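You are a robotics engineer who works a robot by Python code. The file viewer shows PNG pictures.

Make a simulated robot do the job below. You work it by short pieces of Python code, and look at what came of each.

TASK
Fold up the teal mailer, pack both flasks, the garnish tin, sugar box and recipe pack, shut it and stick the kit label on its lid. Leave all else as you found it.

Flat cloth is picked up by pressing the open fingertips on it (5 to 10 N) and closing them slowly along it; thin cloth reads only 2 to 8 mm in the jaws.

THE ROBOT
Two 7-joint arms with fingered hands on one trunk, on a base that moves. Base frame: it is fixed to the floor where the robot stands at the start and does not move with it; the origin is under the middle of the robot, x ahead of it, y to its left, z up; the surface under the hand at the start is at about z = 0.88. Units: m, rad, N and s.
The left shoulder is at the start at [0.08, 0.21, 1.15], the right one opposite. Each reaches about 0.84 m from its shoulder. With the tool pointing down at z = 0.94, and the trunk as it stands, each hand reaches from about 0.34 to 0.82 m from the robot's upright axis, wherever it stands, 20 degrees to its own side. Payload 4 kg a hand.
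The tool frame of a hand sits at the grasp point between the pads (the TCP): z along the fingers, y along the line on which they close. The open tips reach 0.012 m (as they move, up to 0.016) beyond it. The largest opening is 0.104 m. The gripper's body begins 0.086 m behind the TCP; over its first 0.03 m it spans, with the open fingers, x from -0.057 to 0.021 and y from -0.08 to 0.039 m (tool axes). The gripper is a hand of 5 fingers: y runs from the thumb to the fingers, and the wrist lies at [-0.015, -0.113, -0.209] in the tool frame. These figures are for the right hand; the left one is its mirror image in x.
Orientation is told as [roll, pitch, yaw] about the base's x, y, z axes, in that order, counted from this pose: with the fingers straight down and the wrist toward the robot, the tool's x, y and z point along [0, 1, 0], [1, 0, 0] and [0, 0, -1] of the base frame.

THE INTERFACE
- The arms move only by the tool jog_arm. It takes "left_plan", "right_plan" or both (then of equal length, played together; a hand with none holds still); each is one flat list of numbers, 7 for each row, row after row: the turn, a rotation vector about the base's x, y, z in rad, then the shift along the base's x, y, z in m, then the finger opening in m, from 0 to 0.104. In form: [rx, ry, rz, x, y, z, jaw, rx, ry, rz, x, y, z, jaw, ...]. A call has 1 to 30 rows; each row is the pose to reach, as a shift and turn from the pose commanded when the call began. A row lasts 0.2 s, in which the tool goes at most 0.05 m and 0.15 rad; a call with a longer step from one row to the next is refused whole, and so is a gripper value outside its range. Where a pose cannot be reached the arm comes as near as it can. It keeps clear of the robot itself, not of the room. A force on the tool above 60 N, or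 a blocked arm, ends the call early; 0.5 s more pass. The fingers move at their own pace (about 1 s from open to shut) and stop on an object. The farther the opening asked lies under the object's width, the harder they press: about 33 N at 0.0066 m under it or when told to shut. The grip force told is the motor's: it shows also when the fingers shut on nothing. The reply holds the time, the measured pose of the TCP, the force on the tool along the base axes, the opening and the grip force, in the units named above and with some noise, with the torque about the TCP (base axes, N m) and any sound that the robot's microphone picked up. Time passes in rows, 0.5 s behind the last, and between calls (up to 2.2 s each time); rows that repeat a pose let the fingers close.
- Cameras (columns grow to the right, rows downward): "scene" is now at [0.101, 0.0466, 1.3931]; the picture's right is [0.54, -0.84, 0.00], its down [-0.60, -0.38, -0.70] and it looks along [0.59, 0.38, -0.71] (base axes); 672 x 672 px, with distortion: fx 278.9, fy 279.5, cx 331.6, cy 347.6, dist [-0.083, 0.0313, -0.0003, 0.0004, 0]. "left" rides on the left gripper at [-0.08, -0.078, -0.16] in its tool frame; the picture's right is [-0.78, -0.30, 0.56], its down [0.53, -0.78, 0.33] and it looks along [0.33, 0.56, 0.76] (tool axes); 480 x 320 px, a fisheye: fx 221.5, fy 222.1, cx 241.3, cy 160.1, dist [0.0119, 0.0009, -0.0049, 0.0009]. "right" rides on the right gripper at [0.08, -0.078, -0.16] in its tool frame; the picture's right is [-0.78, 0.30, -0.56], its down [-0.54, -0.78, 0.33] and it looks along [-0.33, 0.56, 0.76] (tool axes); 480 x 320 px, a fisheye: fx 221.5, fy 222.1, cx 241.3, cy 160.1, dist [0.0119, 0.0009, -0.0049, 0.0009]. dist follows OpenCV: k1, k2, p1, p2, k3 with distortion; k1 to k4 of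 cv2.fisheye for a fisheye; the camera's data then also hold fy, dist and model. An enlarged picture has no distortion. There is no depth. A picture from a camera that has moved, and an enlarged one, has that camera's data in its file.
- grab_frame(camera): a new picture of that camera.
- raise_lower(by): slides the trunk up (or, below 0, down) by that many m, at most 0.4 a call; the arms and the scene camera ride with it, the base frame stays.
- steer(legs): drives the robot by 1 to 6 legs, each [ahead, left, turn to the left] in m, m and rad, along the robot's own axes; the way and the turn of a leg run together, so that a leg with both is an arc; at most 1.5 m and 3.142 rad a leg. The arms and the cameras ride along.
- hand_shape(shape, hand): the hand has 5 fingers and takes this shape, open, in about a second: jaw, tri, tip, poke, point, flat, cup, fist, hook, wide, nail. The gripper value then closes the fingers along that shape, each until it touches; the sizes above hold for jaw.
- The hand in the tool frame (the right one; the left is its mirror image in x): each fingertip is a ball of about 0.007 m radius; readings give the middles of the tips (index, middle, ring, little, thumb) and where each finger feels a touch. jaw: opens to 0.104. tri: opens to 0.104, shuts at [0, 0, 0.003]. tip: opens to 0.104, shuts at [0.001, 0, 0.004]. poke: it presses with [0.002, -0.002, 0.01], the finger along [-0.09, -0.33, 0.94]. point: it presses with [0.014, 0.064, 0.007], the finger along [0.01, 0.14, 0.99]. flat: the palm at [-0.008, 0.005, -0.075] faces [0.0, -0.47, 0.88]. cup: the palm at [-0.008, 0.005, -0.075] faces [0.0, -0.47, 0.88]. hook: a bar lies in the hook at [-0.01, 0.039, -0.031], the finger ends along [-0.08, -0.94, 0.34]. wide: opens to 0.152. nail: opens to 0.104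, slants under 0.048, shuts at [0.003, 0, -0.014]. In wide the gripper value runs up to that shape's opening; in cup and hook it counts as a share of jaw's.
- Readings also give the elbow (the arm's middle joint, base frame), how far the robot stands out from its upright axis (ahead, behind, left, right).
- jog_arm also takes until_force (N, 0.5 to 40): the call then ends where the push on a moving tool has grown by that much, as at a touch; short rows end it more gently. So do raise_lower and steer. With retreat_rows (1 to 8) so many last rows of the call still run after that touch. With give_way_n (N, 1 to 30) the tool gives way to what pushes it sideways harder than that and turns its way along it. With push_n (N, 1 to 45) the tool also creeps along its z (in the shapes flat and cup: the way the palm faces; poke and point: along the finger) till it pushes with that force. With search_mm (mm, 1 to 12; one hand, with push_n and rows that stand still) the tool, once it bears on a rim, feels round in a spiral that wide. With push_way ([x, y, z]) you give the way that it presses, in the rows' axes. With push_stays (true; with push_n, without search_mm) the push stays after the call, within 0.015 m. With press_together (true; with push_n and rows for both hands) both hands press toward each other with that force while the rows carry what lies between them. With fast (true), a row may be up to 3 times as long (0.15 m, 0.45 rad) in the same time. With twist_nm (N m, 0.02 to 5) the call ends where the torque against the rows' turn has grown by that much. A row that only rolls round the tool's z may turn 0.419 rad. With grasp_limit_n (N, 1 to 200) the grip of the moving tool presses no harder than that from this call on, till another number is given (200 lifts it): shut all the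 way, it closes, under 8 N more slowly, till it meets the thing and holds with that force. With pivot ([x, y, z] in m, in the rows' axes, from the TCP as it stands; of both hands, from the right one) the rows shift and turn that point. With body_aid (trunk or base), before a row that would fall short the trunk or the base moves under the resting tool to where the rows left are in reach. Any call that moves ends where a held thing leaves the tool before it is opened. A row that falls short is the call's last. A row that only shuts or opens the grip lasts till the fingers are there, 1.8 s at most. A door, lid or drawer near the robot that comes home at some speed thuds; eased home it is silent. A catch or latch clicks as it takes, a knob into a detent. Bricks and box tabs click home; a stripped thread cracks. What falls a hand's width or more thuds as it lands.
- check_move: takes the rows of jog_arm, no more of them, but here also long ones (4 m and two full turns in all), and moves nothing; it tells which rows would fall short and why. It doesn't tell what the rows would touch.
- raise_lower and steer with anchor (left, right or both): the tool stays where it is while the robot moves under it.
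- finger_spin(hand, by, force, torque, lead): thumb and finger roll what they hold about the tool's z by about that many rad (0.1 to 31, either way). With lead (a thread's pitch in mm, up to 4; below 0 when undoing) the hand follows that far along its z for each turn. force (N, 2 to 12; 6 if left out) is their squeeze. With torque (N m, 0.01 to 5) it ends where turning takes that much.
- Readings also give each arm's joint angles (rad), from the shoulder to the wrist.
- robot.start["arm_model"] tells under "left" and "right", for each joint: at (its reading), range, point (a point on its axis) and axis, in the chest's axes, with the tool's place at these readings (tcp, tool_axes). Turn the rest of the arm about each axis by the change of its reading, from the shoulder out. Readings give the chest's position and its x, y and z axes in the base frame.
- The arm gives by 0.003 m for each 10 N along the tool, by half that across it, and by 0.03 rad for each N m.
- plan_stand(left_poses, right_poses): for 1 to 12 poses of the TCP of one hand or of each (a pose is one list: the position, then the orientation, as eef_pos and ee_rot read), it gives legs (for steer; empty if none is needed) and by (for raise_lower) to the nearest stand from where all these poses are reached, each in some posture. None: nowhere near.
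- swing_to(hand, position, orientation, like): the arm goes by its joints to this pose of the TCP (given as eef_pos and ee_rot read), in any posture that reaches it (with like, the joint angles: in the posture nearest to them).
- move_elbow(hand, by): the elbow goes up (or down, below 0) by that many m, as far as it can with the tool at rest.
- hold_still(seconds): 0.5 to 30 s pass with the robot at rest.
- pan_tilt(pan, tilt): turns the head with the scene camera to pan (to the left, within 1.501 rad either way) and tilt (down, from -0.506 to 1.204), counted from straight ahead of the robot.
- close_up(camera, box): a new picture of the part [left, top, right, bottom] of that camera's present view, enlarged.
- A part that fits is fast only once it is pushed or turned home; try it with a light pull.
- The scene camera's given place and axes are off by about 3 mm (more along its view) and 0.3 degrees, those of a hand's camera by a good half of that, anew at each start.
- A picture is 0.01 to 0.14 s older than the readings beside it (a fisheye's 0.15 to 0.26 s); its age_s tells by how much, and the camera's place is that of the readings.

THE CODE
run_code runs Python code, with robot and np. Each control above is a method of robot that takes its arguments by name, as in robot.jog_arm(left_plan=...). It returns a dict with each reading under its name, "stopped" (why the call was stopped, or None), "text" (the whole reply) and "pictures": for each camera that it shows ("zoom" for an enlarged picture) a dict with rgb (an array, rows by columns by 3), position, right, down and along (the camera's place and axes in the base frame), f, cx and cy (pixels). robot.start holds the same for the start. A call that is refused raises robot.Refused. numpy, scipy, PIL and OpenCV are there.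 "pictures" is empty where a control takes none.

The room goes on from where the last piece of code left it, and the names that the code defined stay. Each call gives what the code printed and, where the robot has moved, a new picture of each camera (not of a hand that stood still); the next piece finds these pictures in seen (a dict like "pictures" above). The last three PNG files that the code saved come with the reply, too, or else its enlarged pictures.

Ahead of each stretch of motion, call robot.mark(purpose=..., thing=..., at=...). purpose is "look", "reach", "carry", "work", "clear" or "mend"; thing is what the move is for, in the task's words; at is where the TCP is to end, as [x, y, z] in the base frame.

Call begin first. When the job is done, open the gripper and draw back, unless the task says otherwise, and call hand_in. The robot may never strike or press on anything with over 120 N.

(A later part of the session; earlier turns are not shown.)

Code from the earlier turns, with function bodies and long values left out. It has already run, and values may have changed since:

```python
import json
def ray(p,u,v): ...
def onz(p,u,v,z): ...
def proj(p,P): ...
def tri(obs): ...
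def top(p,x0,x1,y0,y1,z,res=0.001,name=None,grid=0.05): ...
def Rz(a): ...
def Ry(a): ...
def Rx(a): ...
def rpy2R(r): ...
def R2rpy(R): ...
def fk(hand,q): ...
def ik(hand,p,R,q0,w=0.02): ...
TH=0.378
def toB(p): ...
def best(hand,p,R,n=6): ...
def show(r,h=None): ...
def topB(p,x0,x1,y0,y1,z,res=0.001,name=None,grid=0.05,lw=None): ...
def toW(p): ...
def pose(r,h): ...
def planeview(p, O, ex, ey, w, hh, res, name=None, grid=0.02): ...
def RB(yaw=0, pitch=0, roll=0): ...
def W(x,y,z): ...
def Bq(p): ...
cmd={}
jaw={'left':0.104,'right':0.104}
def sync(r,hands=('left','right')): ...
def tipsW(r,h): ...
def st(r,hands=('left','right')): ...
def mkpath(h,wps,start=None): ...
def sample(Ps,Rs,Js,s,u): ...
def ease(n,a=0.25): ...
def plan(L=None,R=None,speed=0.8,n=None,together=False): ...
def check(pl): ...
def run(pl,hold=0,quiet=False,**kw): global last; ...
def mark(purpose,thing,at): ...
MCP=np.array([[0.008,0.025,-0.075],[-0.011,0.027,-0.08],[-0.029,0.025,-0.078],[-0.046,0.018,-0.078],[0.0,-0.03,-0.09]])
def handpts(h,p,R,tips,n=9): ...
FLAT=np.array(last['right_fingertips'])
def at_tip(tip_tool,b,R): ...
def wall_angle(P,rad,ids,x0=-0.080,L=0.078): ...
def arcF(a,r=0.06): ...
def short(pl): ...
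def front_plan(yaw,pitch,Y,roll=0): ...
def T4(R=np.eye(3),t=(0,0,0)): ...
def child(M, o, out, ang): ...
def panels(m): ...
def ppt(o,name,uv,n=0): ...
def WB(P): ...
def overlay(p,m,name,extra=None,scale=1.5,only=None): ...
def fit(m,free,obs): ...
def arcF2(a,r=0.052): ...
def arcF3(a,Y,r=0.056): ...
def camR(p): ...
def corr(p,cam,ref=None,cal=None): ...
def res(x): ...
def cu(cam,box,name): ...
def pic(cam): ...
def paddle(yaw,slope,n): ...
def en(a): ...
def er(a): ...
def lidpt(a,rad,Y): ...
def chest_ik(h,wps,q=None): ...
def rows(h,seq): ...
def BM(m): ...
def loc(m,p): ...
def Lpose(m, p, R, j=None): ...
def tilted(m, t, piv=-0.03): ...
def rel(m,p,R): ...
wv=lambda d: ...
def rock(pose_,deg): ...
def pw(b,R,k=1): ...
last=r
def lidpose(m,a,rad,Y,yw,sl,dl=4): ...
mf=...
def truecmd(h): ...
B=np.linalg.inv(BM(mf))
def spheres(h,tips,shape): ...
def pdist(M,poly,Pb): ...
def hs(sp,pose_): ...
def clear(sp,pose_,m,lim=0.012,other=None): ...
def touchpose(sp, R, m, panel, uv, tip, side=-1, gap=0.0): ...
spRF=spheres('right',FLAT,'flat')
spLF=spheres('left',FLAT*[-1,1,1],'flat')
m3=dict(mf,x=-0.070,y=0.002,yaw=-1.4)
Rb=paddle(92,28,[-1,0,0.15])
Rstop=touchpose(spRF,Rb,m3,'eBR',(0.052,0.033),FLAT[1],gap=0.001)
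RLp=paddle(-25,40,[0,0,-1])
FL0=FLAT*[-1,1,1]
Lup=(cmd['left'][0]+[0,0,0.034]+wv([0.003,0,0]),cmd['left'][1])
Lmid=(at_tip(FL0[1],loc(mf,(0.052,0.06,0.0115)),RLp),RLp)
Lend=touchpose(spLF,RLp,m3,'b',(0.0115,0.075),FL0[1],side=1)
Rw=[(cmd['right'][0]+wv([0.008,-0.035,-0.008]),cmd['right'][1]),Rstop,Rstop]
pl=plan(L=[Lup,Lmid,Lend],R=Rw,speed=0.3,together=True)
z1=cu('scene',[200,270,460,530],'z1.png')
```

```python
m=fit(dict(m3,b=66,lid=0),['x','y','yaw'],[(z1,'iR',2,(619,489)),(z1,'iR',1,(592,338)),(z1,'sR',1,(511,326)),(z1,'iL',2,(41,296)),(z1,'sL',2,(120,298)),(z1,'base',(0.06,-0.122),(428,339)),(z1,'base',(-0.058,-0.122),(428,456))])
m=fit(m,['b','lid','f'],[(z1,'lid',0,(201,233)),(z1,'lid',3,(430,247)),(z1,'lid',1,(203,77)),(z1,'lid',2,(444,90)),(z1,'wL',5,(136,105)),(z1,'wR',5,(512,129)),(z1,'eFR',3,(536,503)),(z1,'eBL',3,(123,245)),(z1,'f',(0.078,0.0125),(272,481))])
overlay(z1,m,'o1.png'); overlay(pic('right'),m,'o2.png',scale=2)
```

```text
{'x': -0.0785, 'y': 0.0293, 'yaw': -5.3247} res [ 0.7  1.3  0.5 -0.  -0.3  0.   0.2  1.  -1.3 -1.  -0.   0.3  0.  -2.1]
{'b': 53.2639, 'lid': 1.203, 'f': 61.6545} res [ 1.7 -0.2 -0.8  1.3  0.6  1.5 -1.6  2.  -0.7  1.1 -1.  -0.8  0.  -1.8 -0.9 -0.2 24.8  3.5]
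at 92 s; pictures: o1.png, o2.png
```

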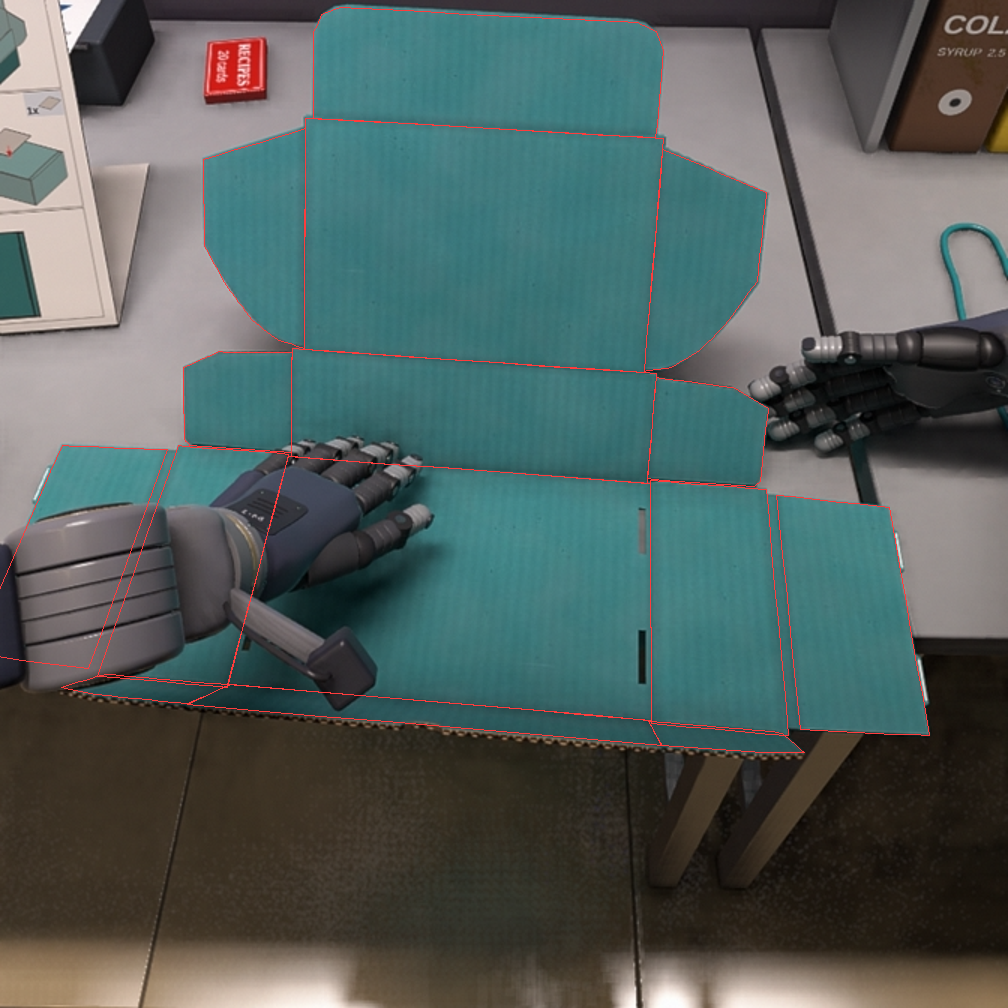

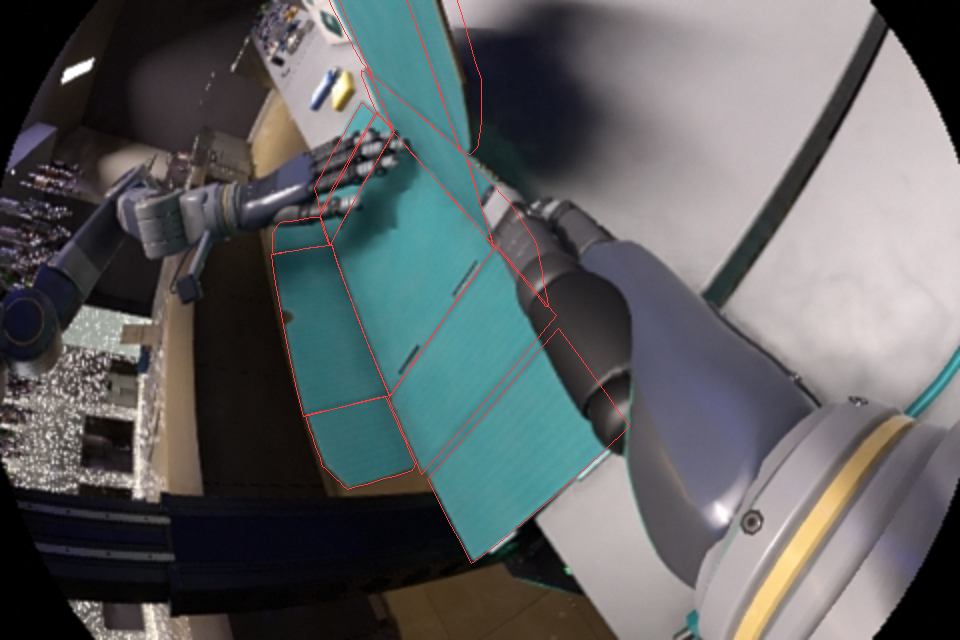

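```python
JAWR=np.array([[0.006,0.059,0.003],[-0.011,0.059,0.004],[-0.028,0.06,0],[-0.043,0.057,-0.019],[0,-0.06,0.002]])
SHUT=np.array([[0.006,0.007,0.004],[-0.011,0.007,0.004],[-0.027,0.008,0],[-0.042,0.01,-0.012],[0,-0.008,0.003]])
def jawtips(h,o):
    t=SHUT+(JAWR-SHUT)*o/0.104
    return t*[-1,1,1] if h=='left' else t
def spJ(h,o): return spheres(h,jawtips(h,o),'jaw')
spLJ=spJ('left',0.104)
hR=RB(-27,1.2,9); hp=np.array([-0.004,0.255,0.0095])
print('tips local',[(hp+Rz(-TH)@hR@t).round(4) for t in jawtips('left',0.104)])
Lhold=Lpose(m,hp,hR,0.104)
for b in (100,120,140,155,170): print(b,clear(spLJ,Lhold,dict(m,b=b),0.02))
for f in (100,140,170): print('f',f,clear(spLJ,Lhold,dict(m,f=f),0.02))
Lw=[(cmd['left'][0]+wv([-0.01,0.01,0.03]),cmd['left'][1]),Lpose(m,hp+[-0.01,-0.02,0.075],RB(-27,1,5))]
for w in Lw: print(clear(spLF,w,m,0.03),'|',clear(spLJ,w,m,0.03))
# right hand: behind the lid, then over
Rin=[(cmd['right'][0]+wv([0.05,-0.015,0.02]),paddle(84,24,[-1,0,0.4])),touchpose(spRF,paddle(78,18,en(58)),m,'lid',(0.05,-0.095),FLAT[1],gap=0.008)]
print(touchpose.info)
deep=[]
for b,pn,uv,yw,sl in [(75,'lid',(0.05,-0.09),82,20),(100,'lid',(0.04,-0.09),84,28),(125,'lid',(0.018,-0.088),80,35),(148,'b',(0.07,-0.088),75,38),(172,'b',(0.064,-0.088),70,40)]:
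    mm_=dict(m,b=b,lid=0 if b<160 else -6); w=touchpose(spRF,paddle(yw,sl,Rz(np.radians(m['yaw']))@en(b)),mm_,pn,uv,FLAT[1]); deep.append(w); print(b,touchpose.info,'|',clear(spRF,w,mm_,0.006))
print([clear(spRF,w,m) for w in plan(R=Rin)['right']])
print(short(plan(L=Lw+[Lhold],R=Rin))); print(short(plan(R=Rin+deep)))
```

```text
tips local [array([0.0462, 0.2233, 0.0068]), array([0.0538, 0.2384, 0.0085]), array([0.0619, 0.2524, 0.0151]), array([0.0642, 0.2646, 0.0362]), array([-0.0573,  0.2825,  0.0063])]
100 sL:idxT 10 iL:thT -1 TABLE:idxT 3
120 eBL:idx 20 sL:idxT 10 iL:thT -1 TABLE:idxT 3
140 eBL:idx 12 sL:idxT 10 iL:thT -1 TABLE:idxT 3
155 eBL:idx 13 sL:idxT 10 iL:thT -1 TABLE:idxT 3
170 eBL:idx 14 sL:idxT 10 iL:thT -1 TABLE:idxT 3
f 100 sL:idxT 10 iL:thT -1 TABLE:idxT 3
f 140 sL:idxT 10 iL:thT -1 TABLE:idxT 3
f 170 sL:idxT 10 iL:thT -1 TABLE:idxT 3
b:midT 27 | base:midT 15 f:thT -2 eFL:thT 12 sL:thT 26 TABLE:midT 18
 | 
idx at u=0.077 v=-0.121
75 ring at u=0.038 v=-0.119 | lid:ring -0 wR:palm -14
100 thT at u=0.119 v=-0.115 | lid:thT -0 wR:thenar -15
125 ringT at u=0.006 v=-0.107 | b:ringT 2 eBR:litT 5 lid:ringT -0 wR:ring 2
148 midT at u=0.070 v=-0.088 | b:midT -0 lid:midT 4
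172 midT at u=0.064 v=-0.088 | b:midT -0
['TABLE:litT 9', '', '', '', '', 'wR:th -8', 'lid:idx 8 wR:idx -10']
9 rows: every row is in reach
29 rows: every row is in reach
at 92 s; pictures: scene
```

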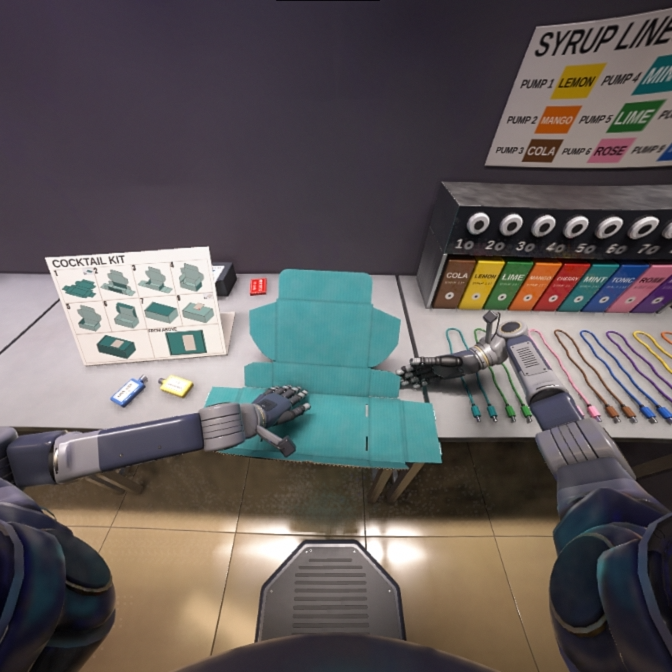

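```python
def touchpose(sp,R,m,panel,uv,tip,side=-1,gap=0.0,also=()):
    o=panels(m); M,poly=o[panel]; n=M[:3,2]*side; b=(M@[uv[0],uv[1],0,1])[:3]
    for s in np.arange(0.10,-0.01,-0.0005):
        p=at_tip(tip,b+n*s,R); Pb=hs(sp,(p,R)); hit=None
        for k in (panel,)+tuple(also):
            d,q=pdist(*o[k],Pb); d=d-sp[1]
            if d.min()<=gap: hit=k; break
        if hit: break
    i=d.argmin(); touchpose.info='%s on %s at u=%.3f v=%.3f (s=%.3f)'%(sp[2][i],hit,q[i,0],q[i,1],s)
    return (p,R)
ALS=('b','lid','wR','eBR')
Rin=[(cmd['right'][0]+wv([0.065,-0.015,0.015]),paddle(84,22,[-1,0,0.4])),touchpose(spRF,paddle(78,10,en(58)),m,'lid',(0.045,-0.095),FLAT[1],gap=0.008,also=ALS)]
print(touchpose.info)
deep=[]
for b,pn,uv,yw,sl in [(75,'lid',(0.045,-0.09),83,18),(100,'lid',(0.035,-0.09),85,28),(125,'lid',(0.018,-0.088),80,35),(148,'b',(0.07,-0.088),75,38),(173,'b',(0.064,-0.088),70,40)]:
    mm_=dict(m,b=b,lid=0 if b<160 else -6); w=touchpose(spRF,paddle(yw,sl,Rz(np.radians(m['yaw']))@en(b)),mm_,pn,uv,FLAT[1],also=ALS); deep.append(w); print(b,touchpose.info,'|',clear(spRF,w,mm_,0.006))
Lw=[(cmd['left'][0]+wv([-0.005,0.01,0.04]),cmd['left'][1]),Lpose(m,hp+[0,-0.01,0.05],hR)]
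pl=plan(L=Lw,R=Rin,speed=0.6)
print([clear(spRF,w,m,0.008) for w in pl['right']]); print([clear(spLF,w,m,0.01) for w in pl['left']]); print(clear(spLJ,Lw[-1],m,0.03))
print(short(pl)); print(short(plan(R=Rin+deep)))
```

```text
th on wR at u=0.073 v=0.091 (s=0.062)
75 thenar on wR at u=0.078 v=0.111 (s=0.051) | wR:thenar -0
100 thenar on wR at u=0.068 v=0.121 (s=0.030) | wR:thenar -0
125 ringT on lid at u=0.006 v=-0.107 (s=0.011) | b:ringT 2 eBR:litT 5 lid:ringT -0 wR:ring 2
148 midT on b at u=0.070 v=-0.088 (s=0.010) | b:midT -0 lid:midT 4
173 midT on b at u=0.064 v=-0.088 (s=0.010) | b:midT -0
['TABLE:litT 7', '', '', '', '', '', '', '', 'wR:th 8']
['', '', '', '', '', '', '', '', '']

9 rows: right hand would fall short: row 3, 4, 5, 6 (row 3: joint 4, 6 at its end (1 is at the shoulder); short by 0.016 m and 0.07 rad; another posture of the arm reaches the last pose; with body_aid the robot looks for a place from whic
27 rows: right hand would fall short: row 3, 4, 5, 6 (row 3: joint 4, 6 at its end (1 is at the shoulder); short by 0.008 m and 0.017 rad; another posture of the arm reaches the last pose; with body_aid the robot looks for a place from whi
at 92 s; pictures: scene
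```

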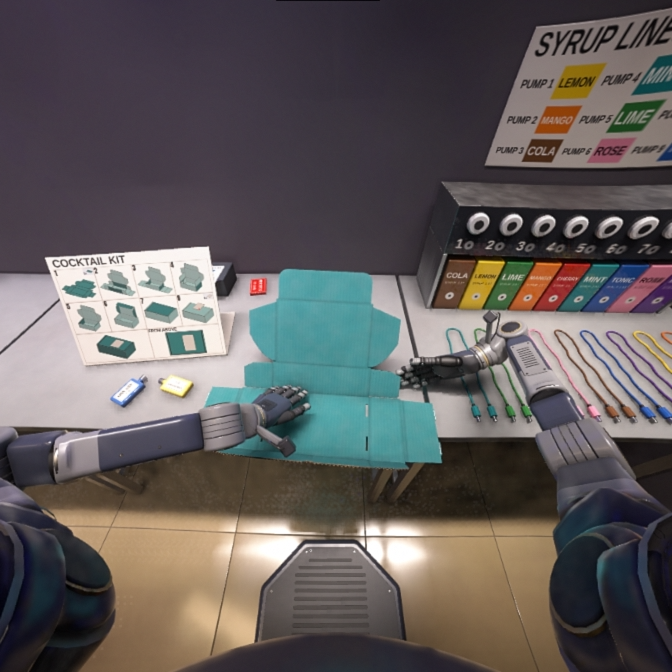

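```python
nb=lambda a: Rz(np.radians(m['yaw']))@en(a)
Rin=[(cmd['right'][0]+wv([0.045,-0.01,0.02]),paddle(78,22,nb(80))),touchpose(spRF,paddle(76,10,nb(78)),m,'lid',(0.04,-0.095),FLAT[1],gap=0.008,also=ALS)]
print(touchpose.info)
deep=[]
for b,pn,uv,yw,sl,an in [(75,'lid',(0.04,-0.09),84,18,92),(100,'lid',(0.035,-0.09),86,28,110),(125,'lid',(0.018,-0.088),80,35,127),(148,'b',(0.07,-0.088),75,38,148),(173,'b',(0.064,-0.088),70,40,173)]:
    mm_=dict(m,b=b,lid=0 if b<160 else -6); w=touchpose(spRF,paddle(yw,sl,nb(an)),mm_,pn,uv,FLAT[1],also=ALS); deep.append(w); print(b,touchpose.info,'|',clear(spRF,w,mm_,0.006))
pl=plan(L=Lw,R=Rin,speed=0.6)
print([clear(spRF,w,m,0.008) for w in pl['right']])
s=short(pl); s2=short(plan(R=Rin+deep)); print(s); print(s2)
if 'every row' in s and 'every row' in s2:
    mark('reach','teal mailer',Lhold[0])
    r=run(pl)
    r=robot.hand_shape(shape='jaw',hand='left'); last=r; jaw['left']=0.104
    r=run(plan(L=[Lpose(m,hp+[0,0,0.004],hR,0.104)],speed=0.4))
    r=run({'left':[cmd['left']+(0.104,)]*7},push_n=22,push_way=[0,0,-1],push_stays=True)
    print(Bq(tipsW(r,'left')))
    z1=cu('scene',[200,270,460,530],'z1.png'); overlay(z1,m,'o1.png')
```

```text
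th on wR at u=0.070 v=0.074 (s=0.076)
75 thenar on wR at u=0.079 v=0.099 (s=0.056) | wR:thenar -0
100 thenar on wR at u=0.070 v=0.118 (s=0.033) | wR:thenar -0
125 ringT on lid at u=0.005 v=-0.107 (s=0.011) | b:ringT 2 eBR:litT 5 lid:ringT -0 wR:ring 2
148 midT on b at u=0.070 v=-0.088 (s=0.010) | b:midT -0 lid:midT 4
173 midT on b at u=0.064 v=-0.088 (s=0.010) | b:midT -0
['', '', '', '', '', '', 'wR:thT 4', 'wR:th 6', 'wR:th 8']
9 rows: every row is in reach
26 rows: every row is in reach
left B [-0.0586  0.277   0.0642] roll,-pitch,yaw [  9.3  -1.3 -32.4] F [ 0.2  0.6 -0.4] T [ 0.01 -0.02  0.02] open 0.0 grip 0.1 q [ 1.31  1.68 -2.15  1.97  0.88 -0.39  0.51]
right B [ 0.0348 -0.1304  0.0884] roll,-pitch,yaw [92.1 14.7 36.3] F [ 0.4  0.6 -0.1] T [-0.01 -0.01  0.01] open 0.096 grip 0.2 q [ 0.41  0.95 -0.73  0.28  2.   -1.71 -0.21]
  > left joints allow a turn about the tool's z of: [0.0, -2.443]
  > right joints allow a turn about the tool's z of: [1.047, -0.175]
left B [-0.0588  0.2853  0.0155] roll,-pitch,yaw [  9.3  -1.1 -32.5] F [-0.3 -0.2  0.2] T [0.   0.03 0.01] open 0.1014 grip 0.1 q [ 1.32  1.52 -2.2   1.88  0.76 -0.38  0.48]
  > left joints allow a turn about the tool's z of: [0.175, -2.094]
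left B [-0.0576  0.2822  0.0124] roll,-pitch,yaw [  9.9  -1.7 -32.4] F [-1.7  1.9 23.2] T [0.15 0.14 0.13] open 0.0956 grip 0.1 q [ 1.33  1.48 -2.2   1.86  0.72 -0.39  0.48]
  > left_mean force: [-1.41, 0.07, 17.26]
  > left_still pressing with: 22
  > left_touch: [[-0.0072, 0.058, 0.0087], [0.0069, 0.061, 0.0109], -, -, [-0.0023, -0.0662, 0.0056]]
  > right_mean force: [-0.06, -0.09, 0.06]
  > left joints allow a turn about the tool's z of: [0.175, -2.094]
[[-0.0117  0.2468  0.0114]
 [-0.0015  0.2603  0.0119]
 [ 0.0083  0.2732  0.0188]
 [ 0.011   0.2854  0.0407]
 [-0.108   0.3159  0.0095]]
at 99 s; pictures: scene, right, left, z1.png, o1.png
```

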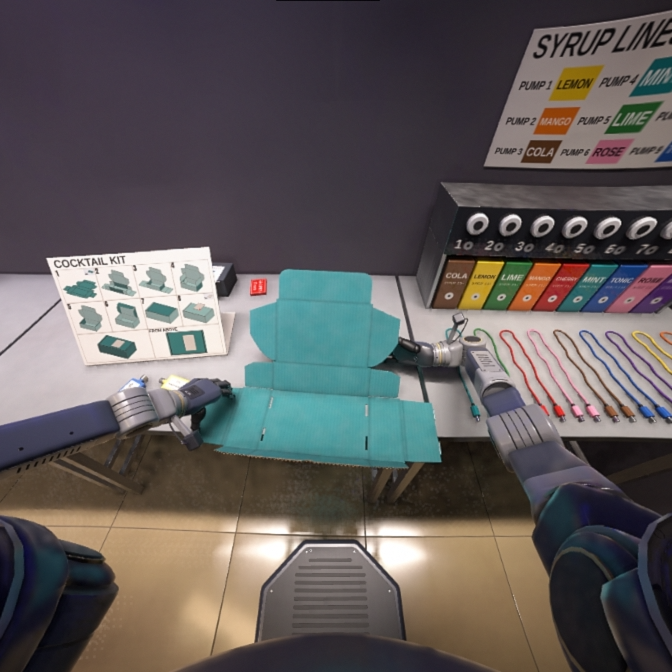

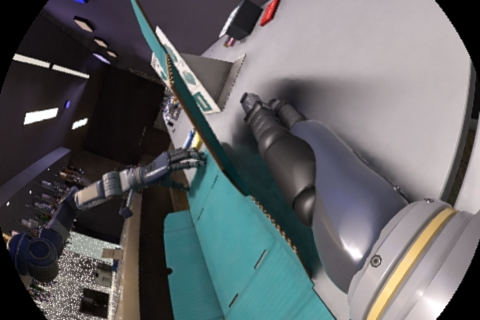

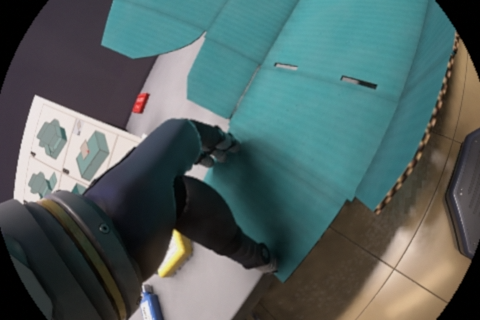

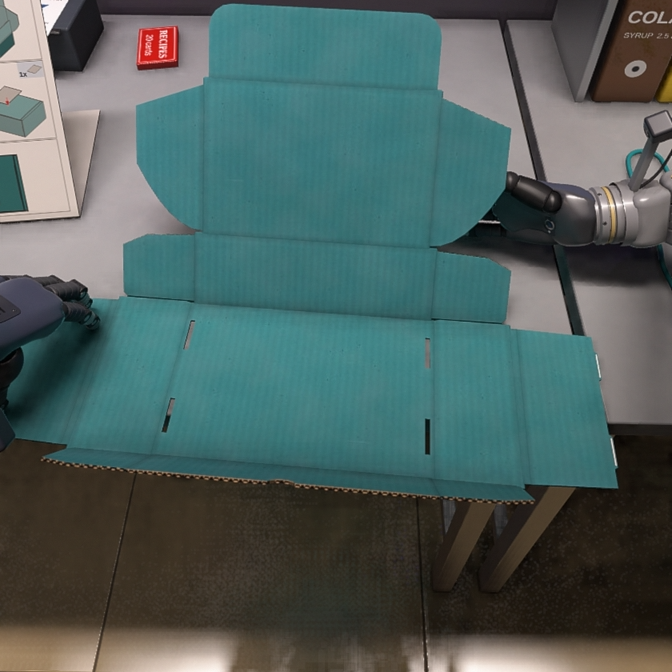

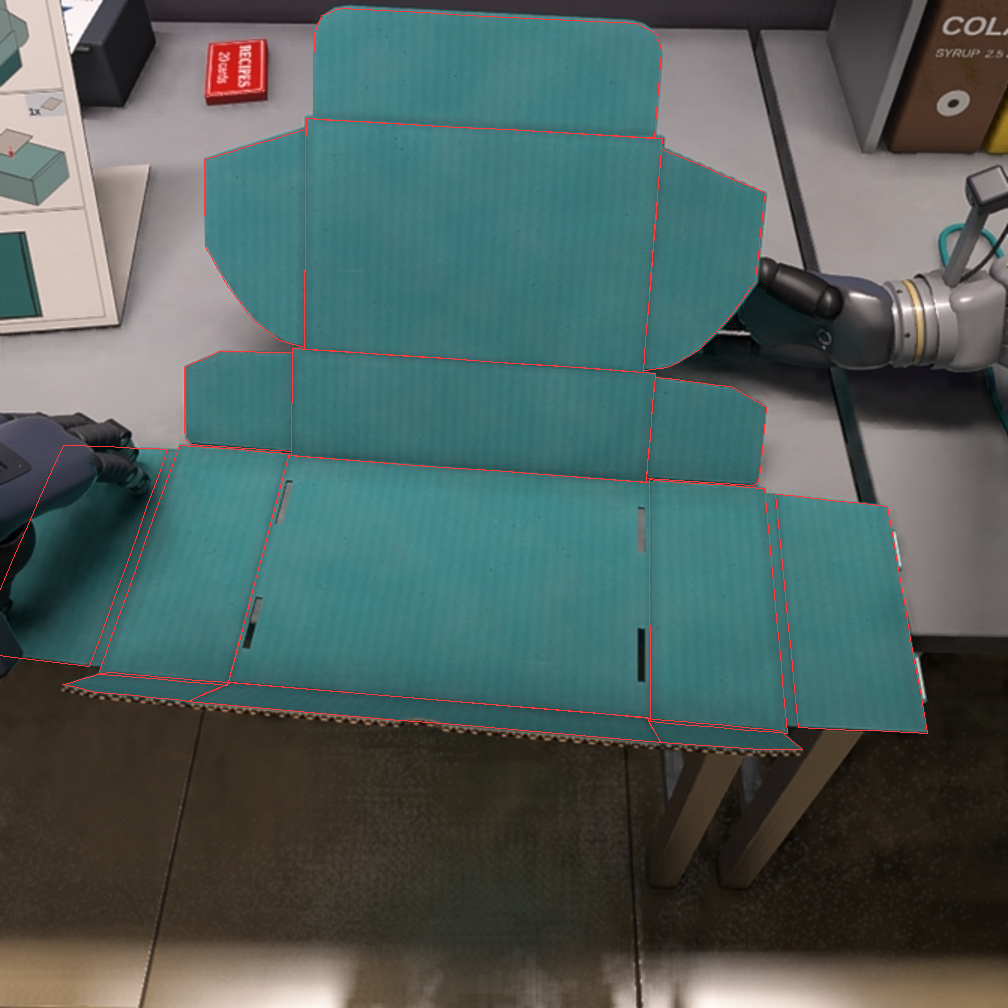

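```python
pl=plan(R=deep[:4],speed=0.65); print(short(pl))
mark('work','teal mailer',deep[-1][0])
r=run(pl,hold=2); st(r,('left',))
z1=cu('scene',[200,300,460,560],'z1.png'); overlay(z1,dict(m,b=146),'o1.png')
```

```text
16 rows: every row is in reach
right B [-0.1356 -0.1361  0.0486] roll,-pitch,yaw [27.7  3.3 53. ] F [3.6 0.9 4.7] T [ 0.42 -0.33 -0.13] open 0.0002 grip 0.1 q [ 1.16  0.55 -1.26  1.74  1.25 -1.61 -0.4 ]
  > left_mean force: [-1.77, 2.86, 22.63]
  > left_still pressing with: 22
  > left_touch: [[-0.0087, 0.0592, 0.0087], -, -, -, [-0.0011, -0.0603, 0.0068]]
  > right_mean force: [1.64, -0.33, 5.54]
  > right_touch: [[0.0125, 0.0958, -0.0205], [-0.0108, 0.1058, -0.0167], -, -, -]
  > right joints allow a turn about the tool's z of: [3.142, -2.618]
left B [-0.0575  0.2825  0.0129] roll,-pitch,yaw [  9.5  -1.8 -32.5] F [-1.   2.2 22.1] T [0.02 0.09 0.08] open 0.098 grip 0.1 q [ 1.32  1.49 -2.2   1.86  0.74 -0.38  0.48]
  > left_mean force: [-1.77, 2.86, 22.63]
  > left_still pressing with: 22
  > left_touch: [[-0.0087, 0.0592, 0.0087], -, -, -, [-0.0011, -0.0603, 0.0068]]
  > right_mean force: [1.64, -0.33, 5.54]
  > right_touch: [[0.0125, 0.0958, -0.0205], [-0.0108, 0.1058, -0.0167], -, -, -]
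  > right joints allow a turn about the tool's z of: [3.142, -2.618]
at 103 s; pictures: scene, right, z1.png, o1.png
```

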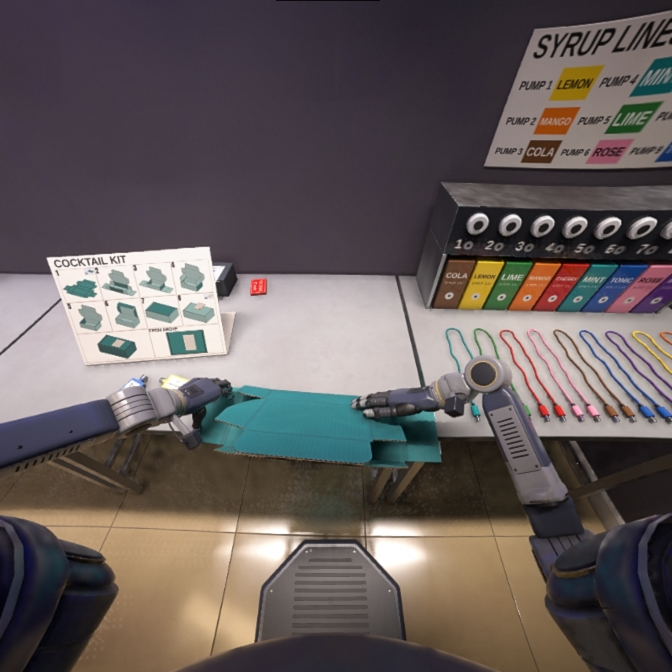

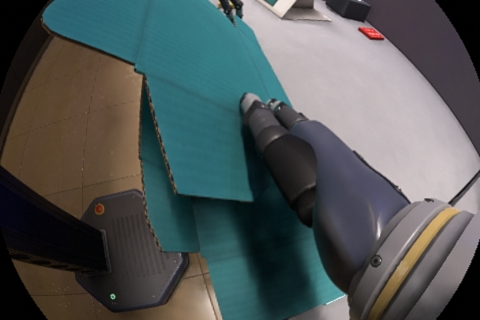

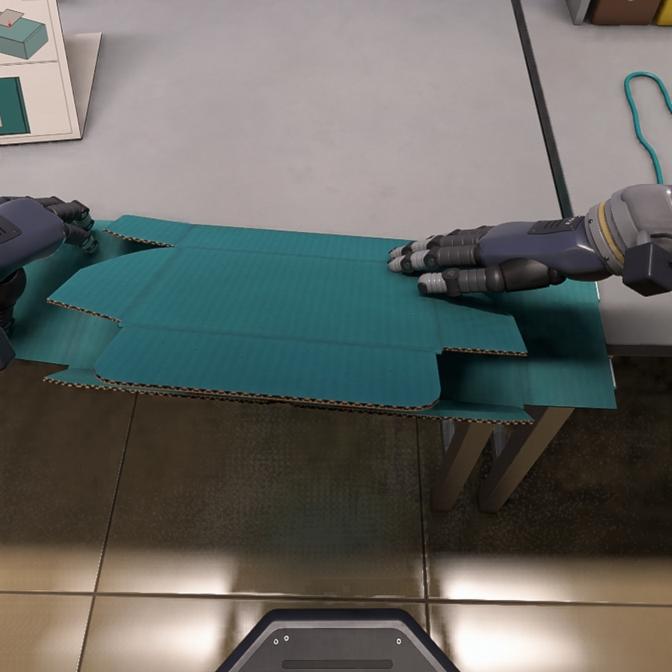

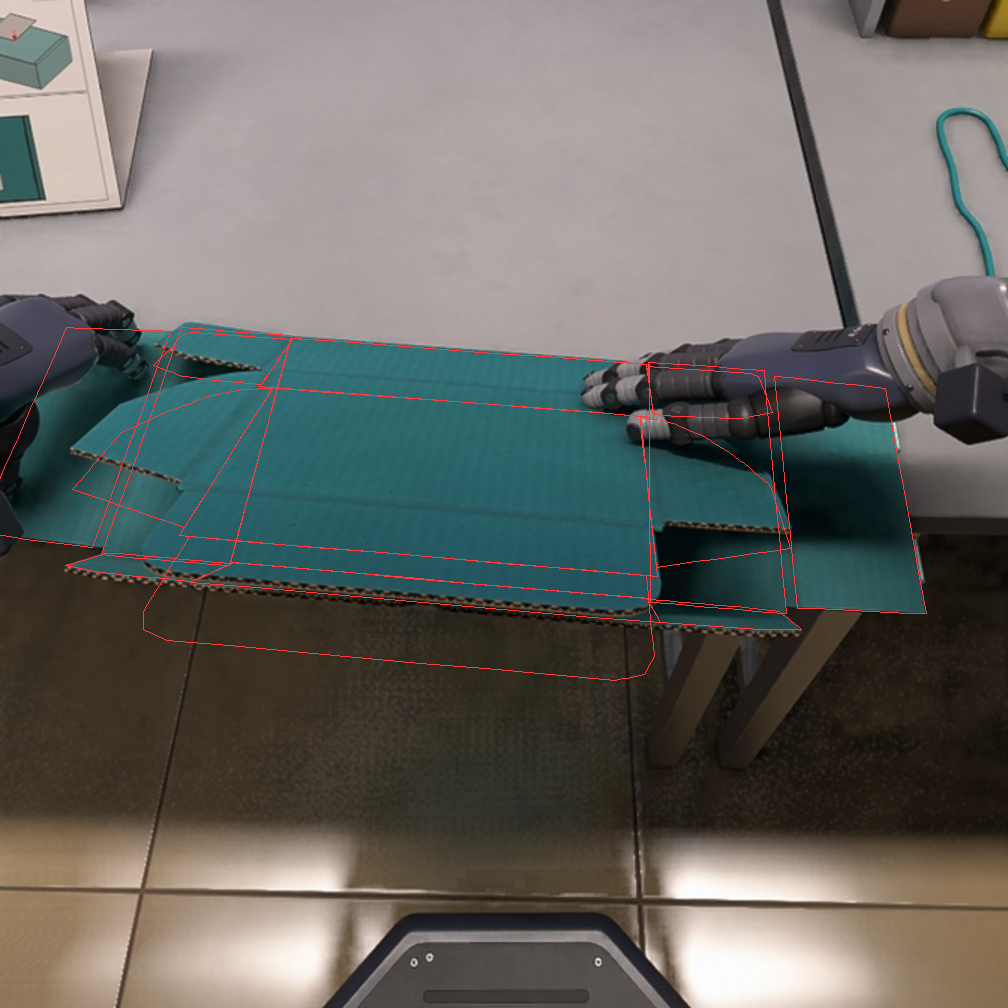

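```python
mm_=fit(dict(m,b=138,lid=0),['b','lid','x','z'],[(z1,'lid',1,(119,325)),(z1,'lid',2,(443,352)),(z1,'wL',5,(47,301)),(z1,'wR',5,(527,354)),(z1,'eBL',3,(104,229)),(z1,'eBL',5,(174,246)),(z1,'iR',2,(615,407))])
zr=cu('right',[100,0,340,300],'z2.png'); overlay(zr,mm_,'o2.png',scale=2)
zl=cu('left',[150,0,400,220],'z3.png'); overlay(zl,mm_,'o3.png',scale=2)
print(Bq(tipsW(last,'right')))
```

```text
{'b': 139.2176, 'lid': 4.3316, 'x': -0.0762, 'z': 0.004} res [  0.2   4.5  -2.9   4.    0.8   1.5   1.9 -12.6  -1.4   5.2   0.2  -1.    1.8  -0.9]
[[-0.0748 -0.058   0.0717]
 [-0.0564 -0.062   0.0557]
 [-0.0446 -0.0819  0.0486]
 [-0.0386 -0.1142  0.0512]
 [-0.1118 -0.0806  0.1055]]
at 103 s; pictures: o2.png, z3.png, o3.png
```

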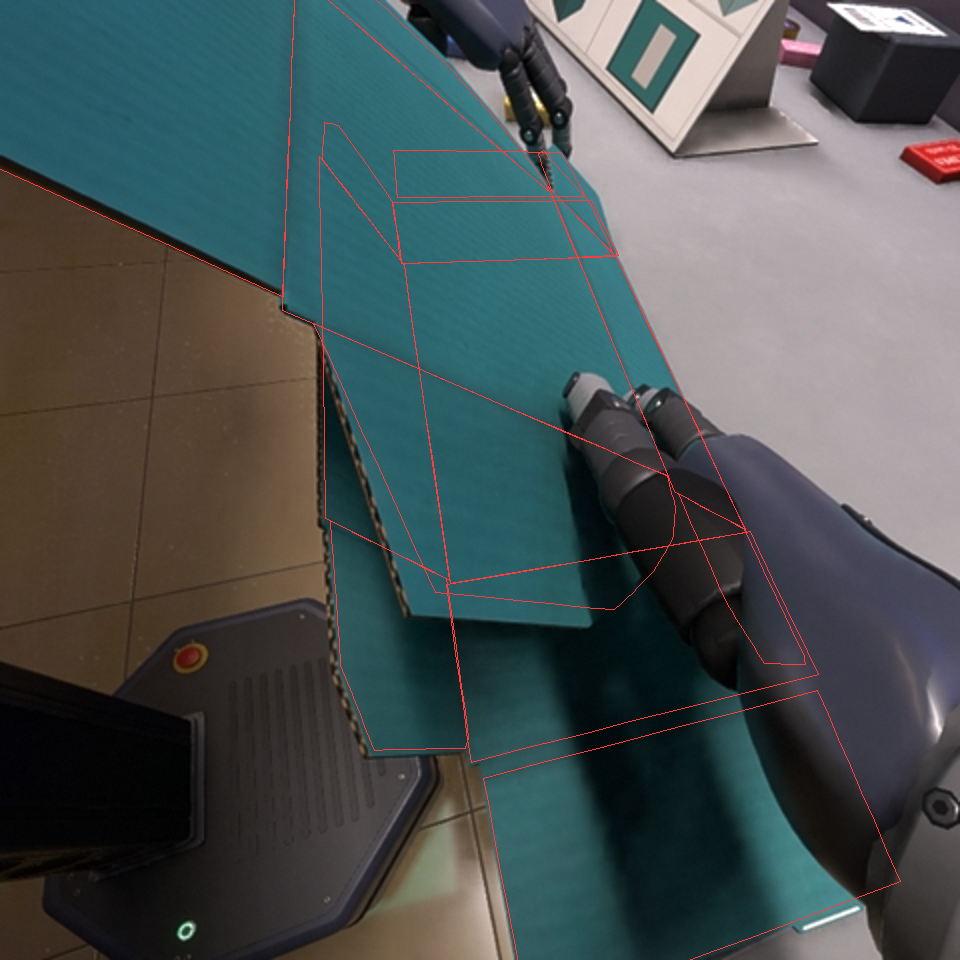

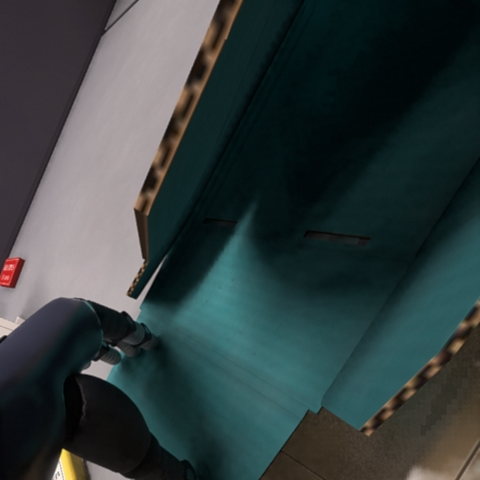

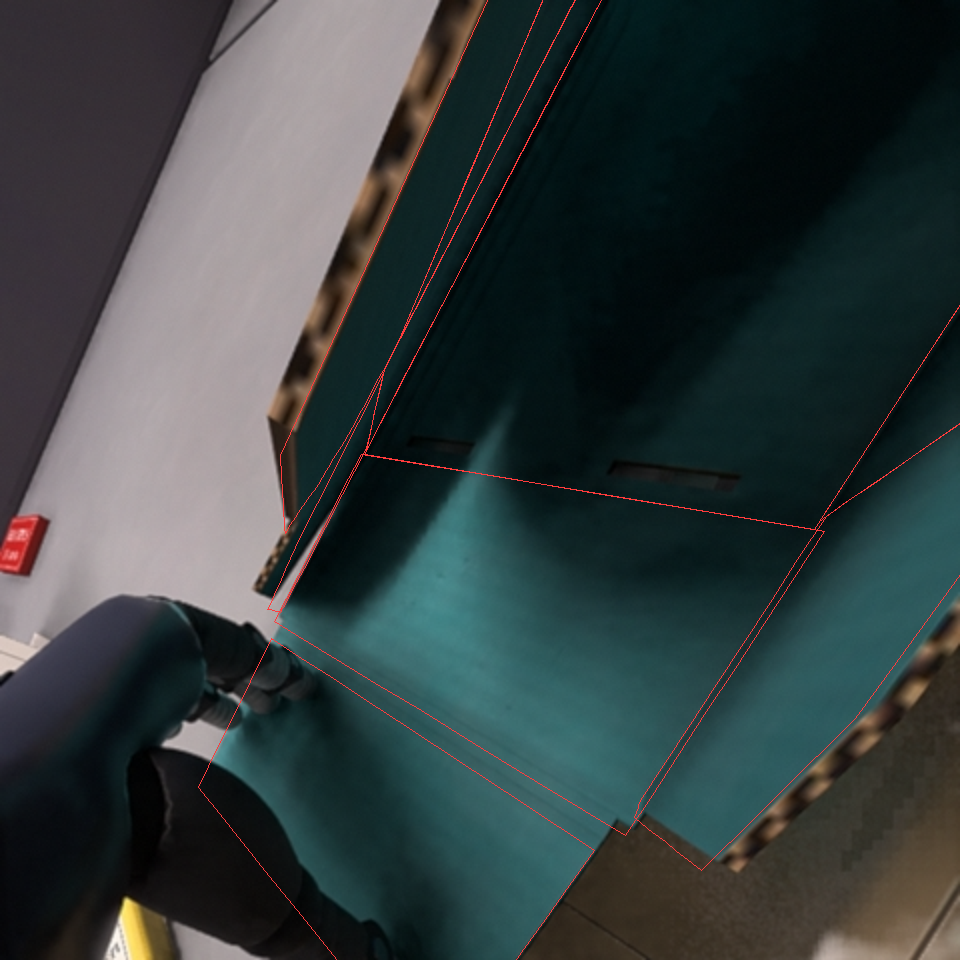

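```python
def meanF(r,h):
    return (np.array(r[h+'_mean force'])@Rz(TH)).round(2) if h+'_mean force' in r else None
w=touchpose(spRF,paddle(77,37,nb(136)),dict(m,b=136),'b',(0.07,-0.088),FLAT[1],also=ALS)
r=run(plan(R=[w],n=3))
for t in (2,8,10):
    r=robot.hold_still(seconds=t); last=r; print(r['time_s'],meanF(r,'right'),r['right_wrist_torque'])
z1=cu('scene',[200,300,460,560],'z1.png'); overlay(z1,dict(m,b=133),'o1.png')
```

```text
right B [-0.1308 -0.1289  0.064 ] roll,-pitch,yaw [36.6  6.9 49.1] F [ 0.8 -1.1  0.9] T [ 0.07 -0.11 -0.09] open 0.0002 grip 0.0 q [ 1.06  0.59 -1.19  1.66  1.34 -1.64 -0.23]
  > left_still pressing with: 22
  > left_touch: [[-0.0104, 0.0591, 0.0093], -, -, -, [-0.0023, -0.0627, 0.0077]]
  > right_touch: [[0.0121, 0.0943, -0.0173], [-0.0099, 0.1033, -0.0135], -, -, -]
  > right joints allow a turn about the tool's z of: [3.491, -2.443]
107.4 [ 0.77 -0.22  1.07] [0.09, 0.0, -0.09]
115.5 [ 0.89 -0.01  0.82] [0.08, -0.02, -0.04]
125.6 [ 0.98 -0.11  0.77] [0.11, -0.04, -0.05]
at 126 s; pictures: scene, right, left, z1.png, o1.png
```

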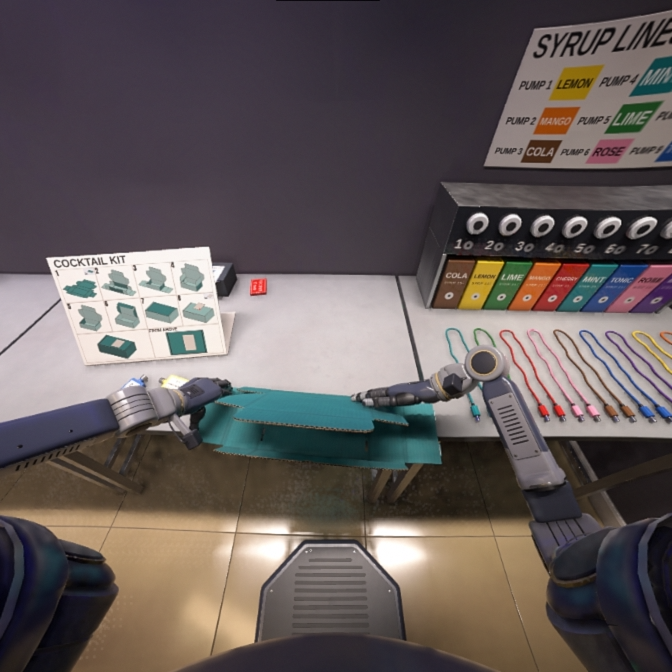

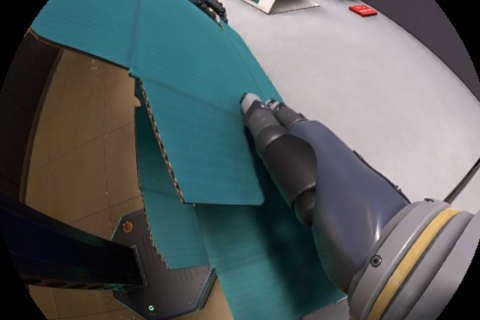

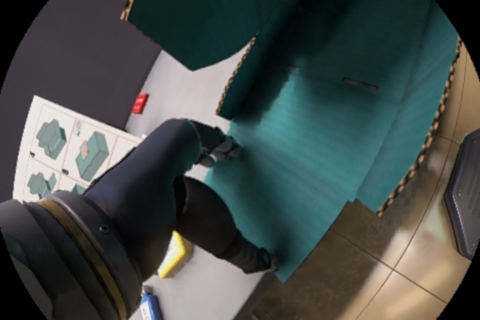

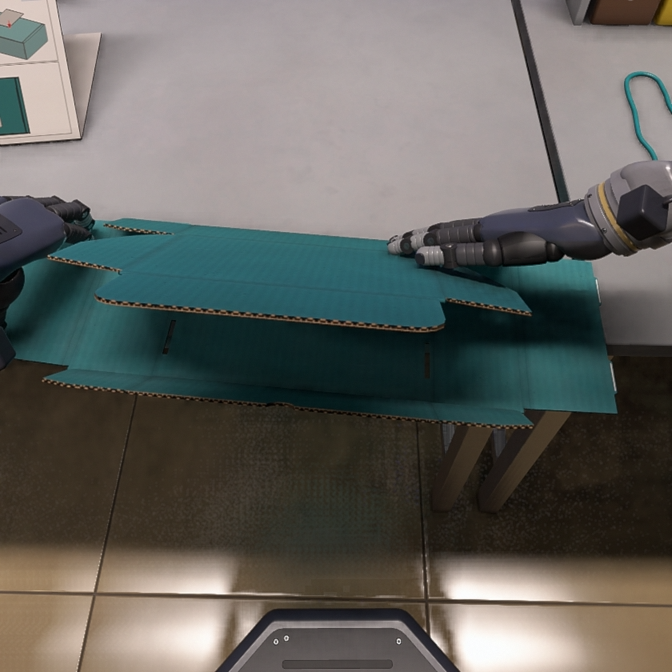

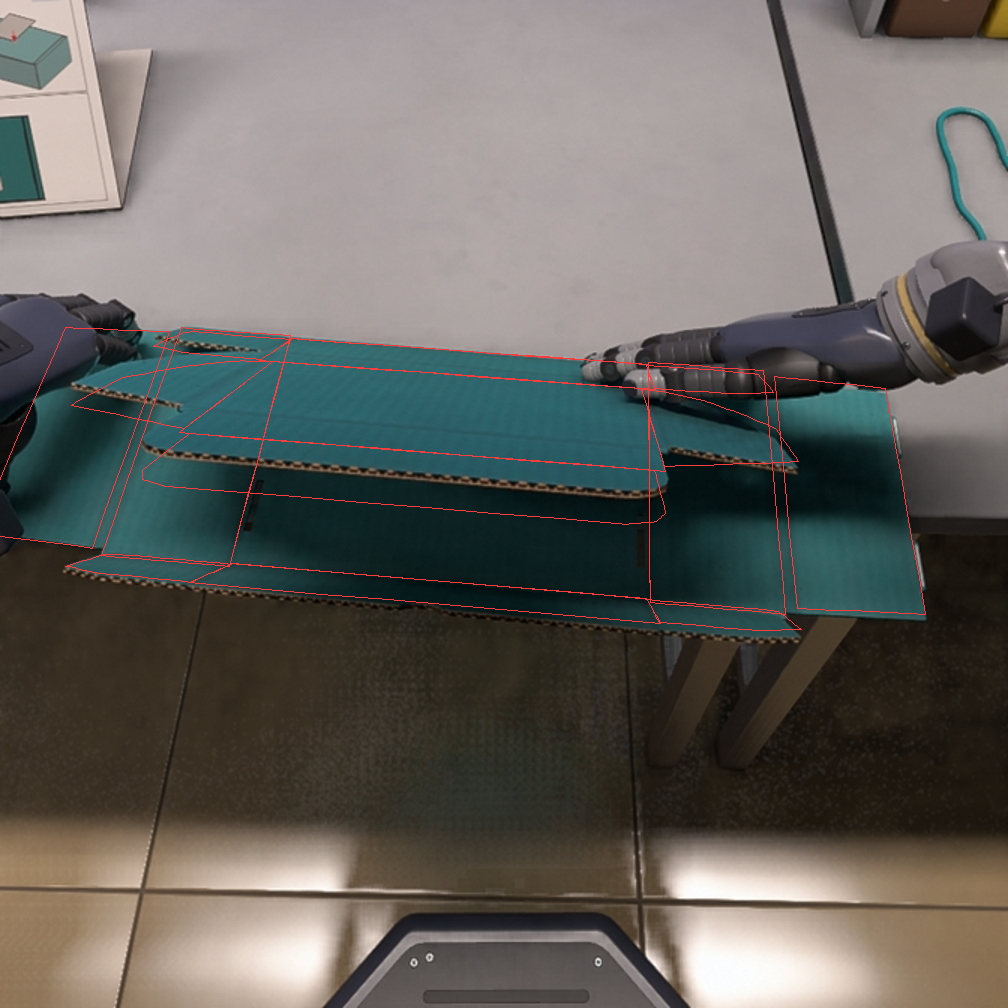

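```python
m=fit(dict(m),['x','y','yaw'],[(z1,'iR',2,(617,412)),(z1,'eFR',3,(533,426)),(z1,'eFL',3,(41,380)),(z1,'base',(-0.058,0.1225),(165,353)),(z1,'base',(-0.058,-0.122),(428,379))])
nb=lambda a: Rz(np.radians(m['yaw']))@en(a)
rel1=touchpose(spRF,paddle(82,35,nb(122)),dict(m,b=108),'b',(0.07,-0.10),FLAT[1],also=ALS)
Rr=paddle(78,35,nb(135))
rel2=touchpose(spRF,Rr,dict(m,b=80),'wR',(0.06,0.075),FLAT[1],also=ALS); print(touchpose.info)
Rf=RB(60,3)
def Pm(m,b,R,tip): return (at_tip(tip,loc(m,b),R),R)
way=[rel1,rel2,Pm(m,(0.06,-0.235,0.14),paddle(72,36,nb(150)),FLAT[1]),Pm(m,(-0.10,-0.17,0.135),RB(64,3),FLAT[1]),Pm(m,(-0.15,-0.04,0.10),Rf,FLAT[1])]
way.append(touchpose(spRF,Rf,dict(m,f=62),'f',(0.055,0.02),FLAT[2],gap=0.004,also=('eFR',))); print(touchpose.info)
fw=[]
for f in (85,105,122,139):
    fw.append(touchpose(spRF,Rf,dict(m,f=f),'f',(0.056,0.02),FLAT[2],also=('eFR',))); print(f,touchpose.info)
pl=plan(R=way+fw,speed=0.65); print(short(pl))
print([clear(spRF,w,dict(m,b=53),0.008) for w in plan(R=way,speed=0.65)['right']])
```

```text
{'x': -0.0816, 'y': 0.0296, 'yaw': -5.5467} res [ 0.5  2.2  0.8 -1.4  0.8 -0.1 -1.   1.1 -1.3 -1.8]
idx on wR at u=0.070 v=0.100 (s=0.030)
litT on f at u=0.061 v=0.049 (s=0.030)
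85 litT on f at u=0.068 v=0.049 (s=0.022)
105 litT on f at u=0.071 v=0.049 (s=0.017)
122 litT on f at u=0.073 v=0.049 (s=0.012)
139 ringT on f at u=0.056 v=0.020 (s=0.010)
29 rows: right hand would fall short: row 19, 20, 21, 22, 23, 24, 25 (row 19: the arm would meet the robot's body; short by 0.019 m and 0.0 rad; another posture of the arm reaches the last pose; with body_aid the robot looks for a place fr
['', '', '', '', '', '', '', '', '', '', '', '', '', '', '', '', '', '', '', '', '', '', 'f:litT 1', 'f:litT -1', 'f:litT 4']
at 128 s; pictures: scene
```

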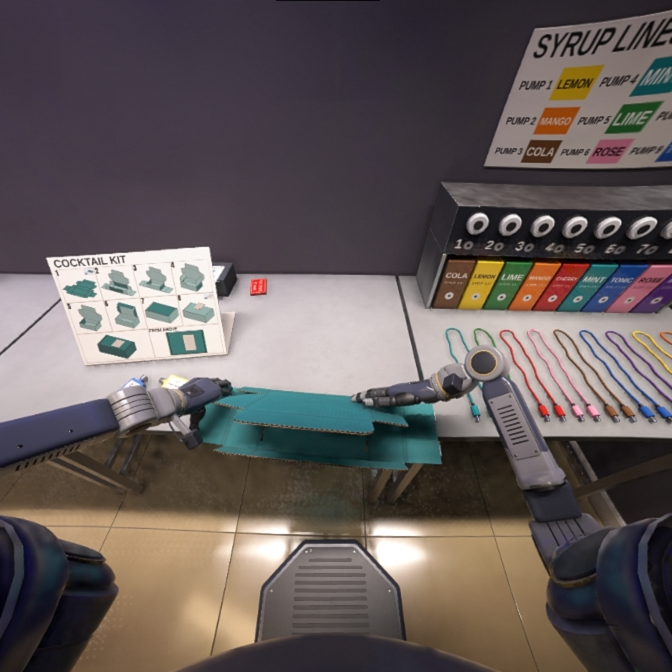

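```python
for yaw,nz,Yc in [(60,-0.3,-0.02),(60,-0.6,-0.04),(68,-0.6,-0.04)]:
    Rf=paddle(yaw,36,[-1,0,nz])
    way=[rel1,rel2,Pm(m,(0.06,-0.235,0.14),paddle(74,36,nb(135)),FLAT[1]),Pm(m,(-0.10,-0.19,0.135),Rf,FLAT[1]),Pm(m,(-0.15,Yc-0.04,0.10),Rf,FLAT[1])]
    way.append(touchpose(spRF,Rf,dict(m,f=62),'f',(0.058,-Yc),FLAT[1],gap=0.006,also=('eFR',))); inf=[touchpose.info]
    fw=[]
    for f in (85,105,122,139):
        fw.append(touchpose(spRF,Rf,dict(m,f=f),'f',(0.06,-Yc),FLAT[1],also=('eFR',))); inf.append(touchpose.info)
    pl=plan(R=way+fw,speed=0.65); print(yaw,nz,Yc,short(pl),inf)
    print([clear(spRF,w,dict(m,b=53),0.005) for w in plan(R=way,speed=0.65)['right']])
```

```text
60 -0.3 -0.02 29 rows: right hand would fall short: row 18, 19, 20, 21, 22, 23 (row 18: the arm would meet the robot's body; short by 0.028 m and 0.017 rad; another posture of the arm reaches the last pose; with body_aid the robot looks for a place from ['idxT on f at u=0.082 v=0.013 (s=0.017)', 'midT on f at u=0.060 v=0.020 (s=0.010)', 'ringT on f at u=0.049 v=0.040 (s=0.011)', 'ringT on f at u=0.050 v=0.040 (s=0.014)', 'ringT on f at u=0.052 v=0.040 (s=0.017)']
['', '', '', '', '', '', '', '', '', '', '', '', '', '', '', '', '', '', '', '', '', '', '', '', '', '']
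60 -0.6 -0.04 28 rows: right hand would fall short: row 17, 18, 19, 20, 21, 22, 23, 24, 25, 26, 27, 28 (row 17: the arm would meet the robot's body; short by 0.009 m and 0.017 rad; another posture of the arm reaches the last pose; with body_aid the robo ['mid on f at u=0.080 v=0.064 (s=0.016)', 'ringT on f at u=0.050 v=0.061 (s=0.011)', 'ringT on f at u=0.051 v=0.061 (s=0.014)', 'ringT on f at u=0.053 v=0.061 (s=0.016)', 'ringT on f at u=0.055 v=0.061 (s=0.018)']
['', '', '', '', '', '', '', '', '', '', '', '', '', '', '', '', '', '', '', '', '', '', '', '', '']
68 -0.6 -0.04 28 rows: every row is in reach ['ring on f at u=0.083 v=0.101 (s=0.020)', 'litT on f at u=0.048 v=0.094 (s=0.014)', 'litT on f at u=0.051 v=0.094 (s=0.018)', 'litT on f at u=0.054 v=0.094 (s=0.020)', 'litT on f at u=0.057 v=0.094 (s=0.022)']
['', '', '', '', '', '', '', '', '', '', '', '', '', '', '', '', '', '', '', '', '', '', '', '', '']
at 132 s; pictures: scene, right
```

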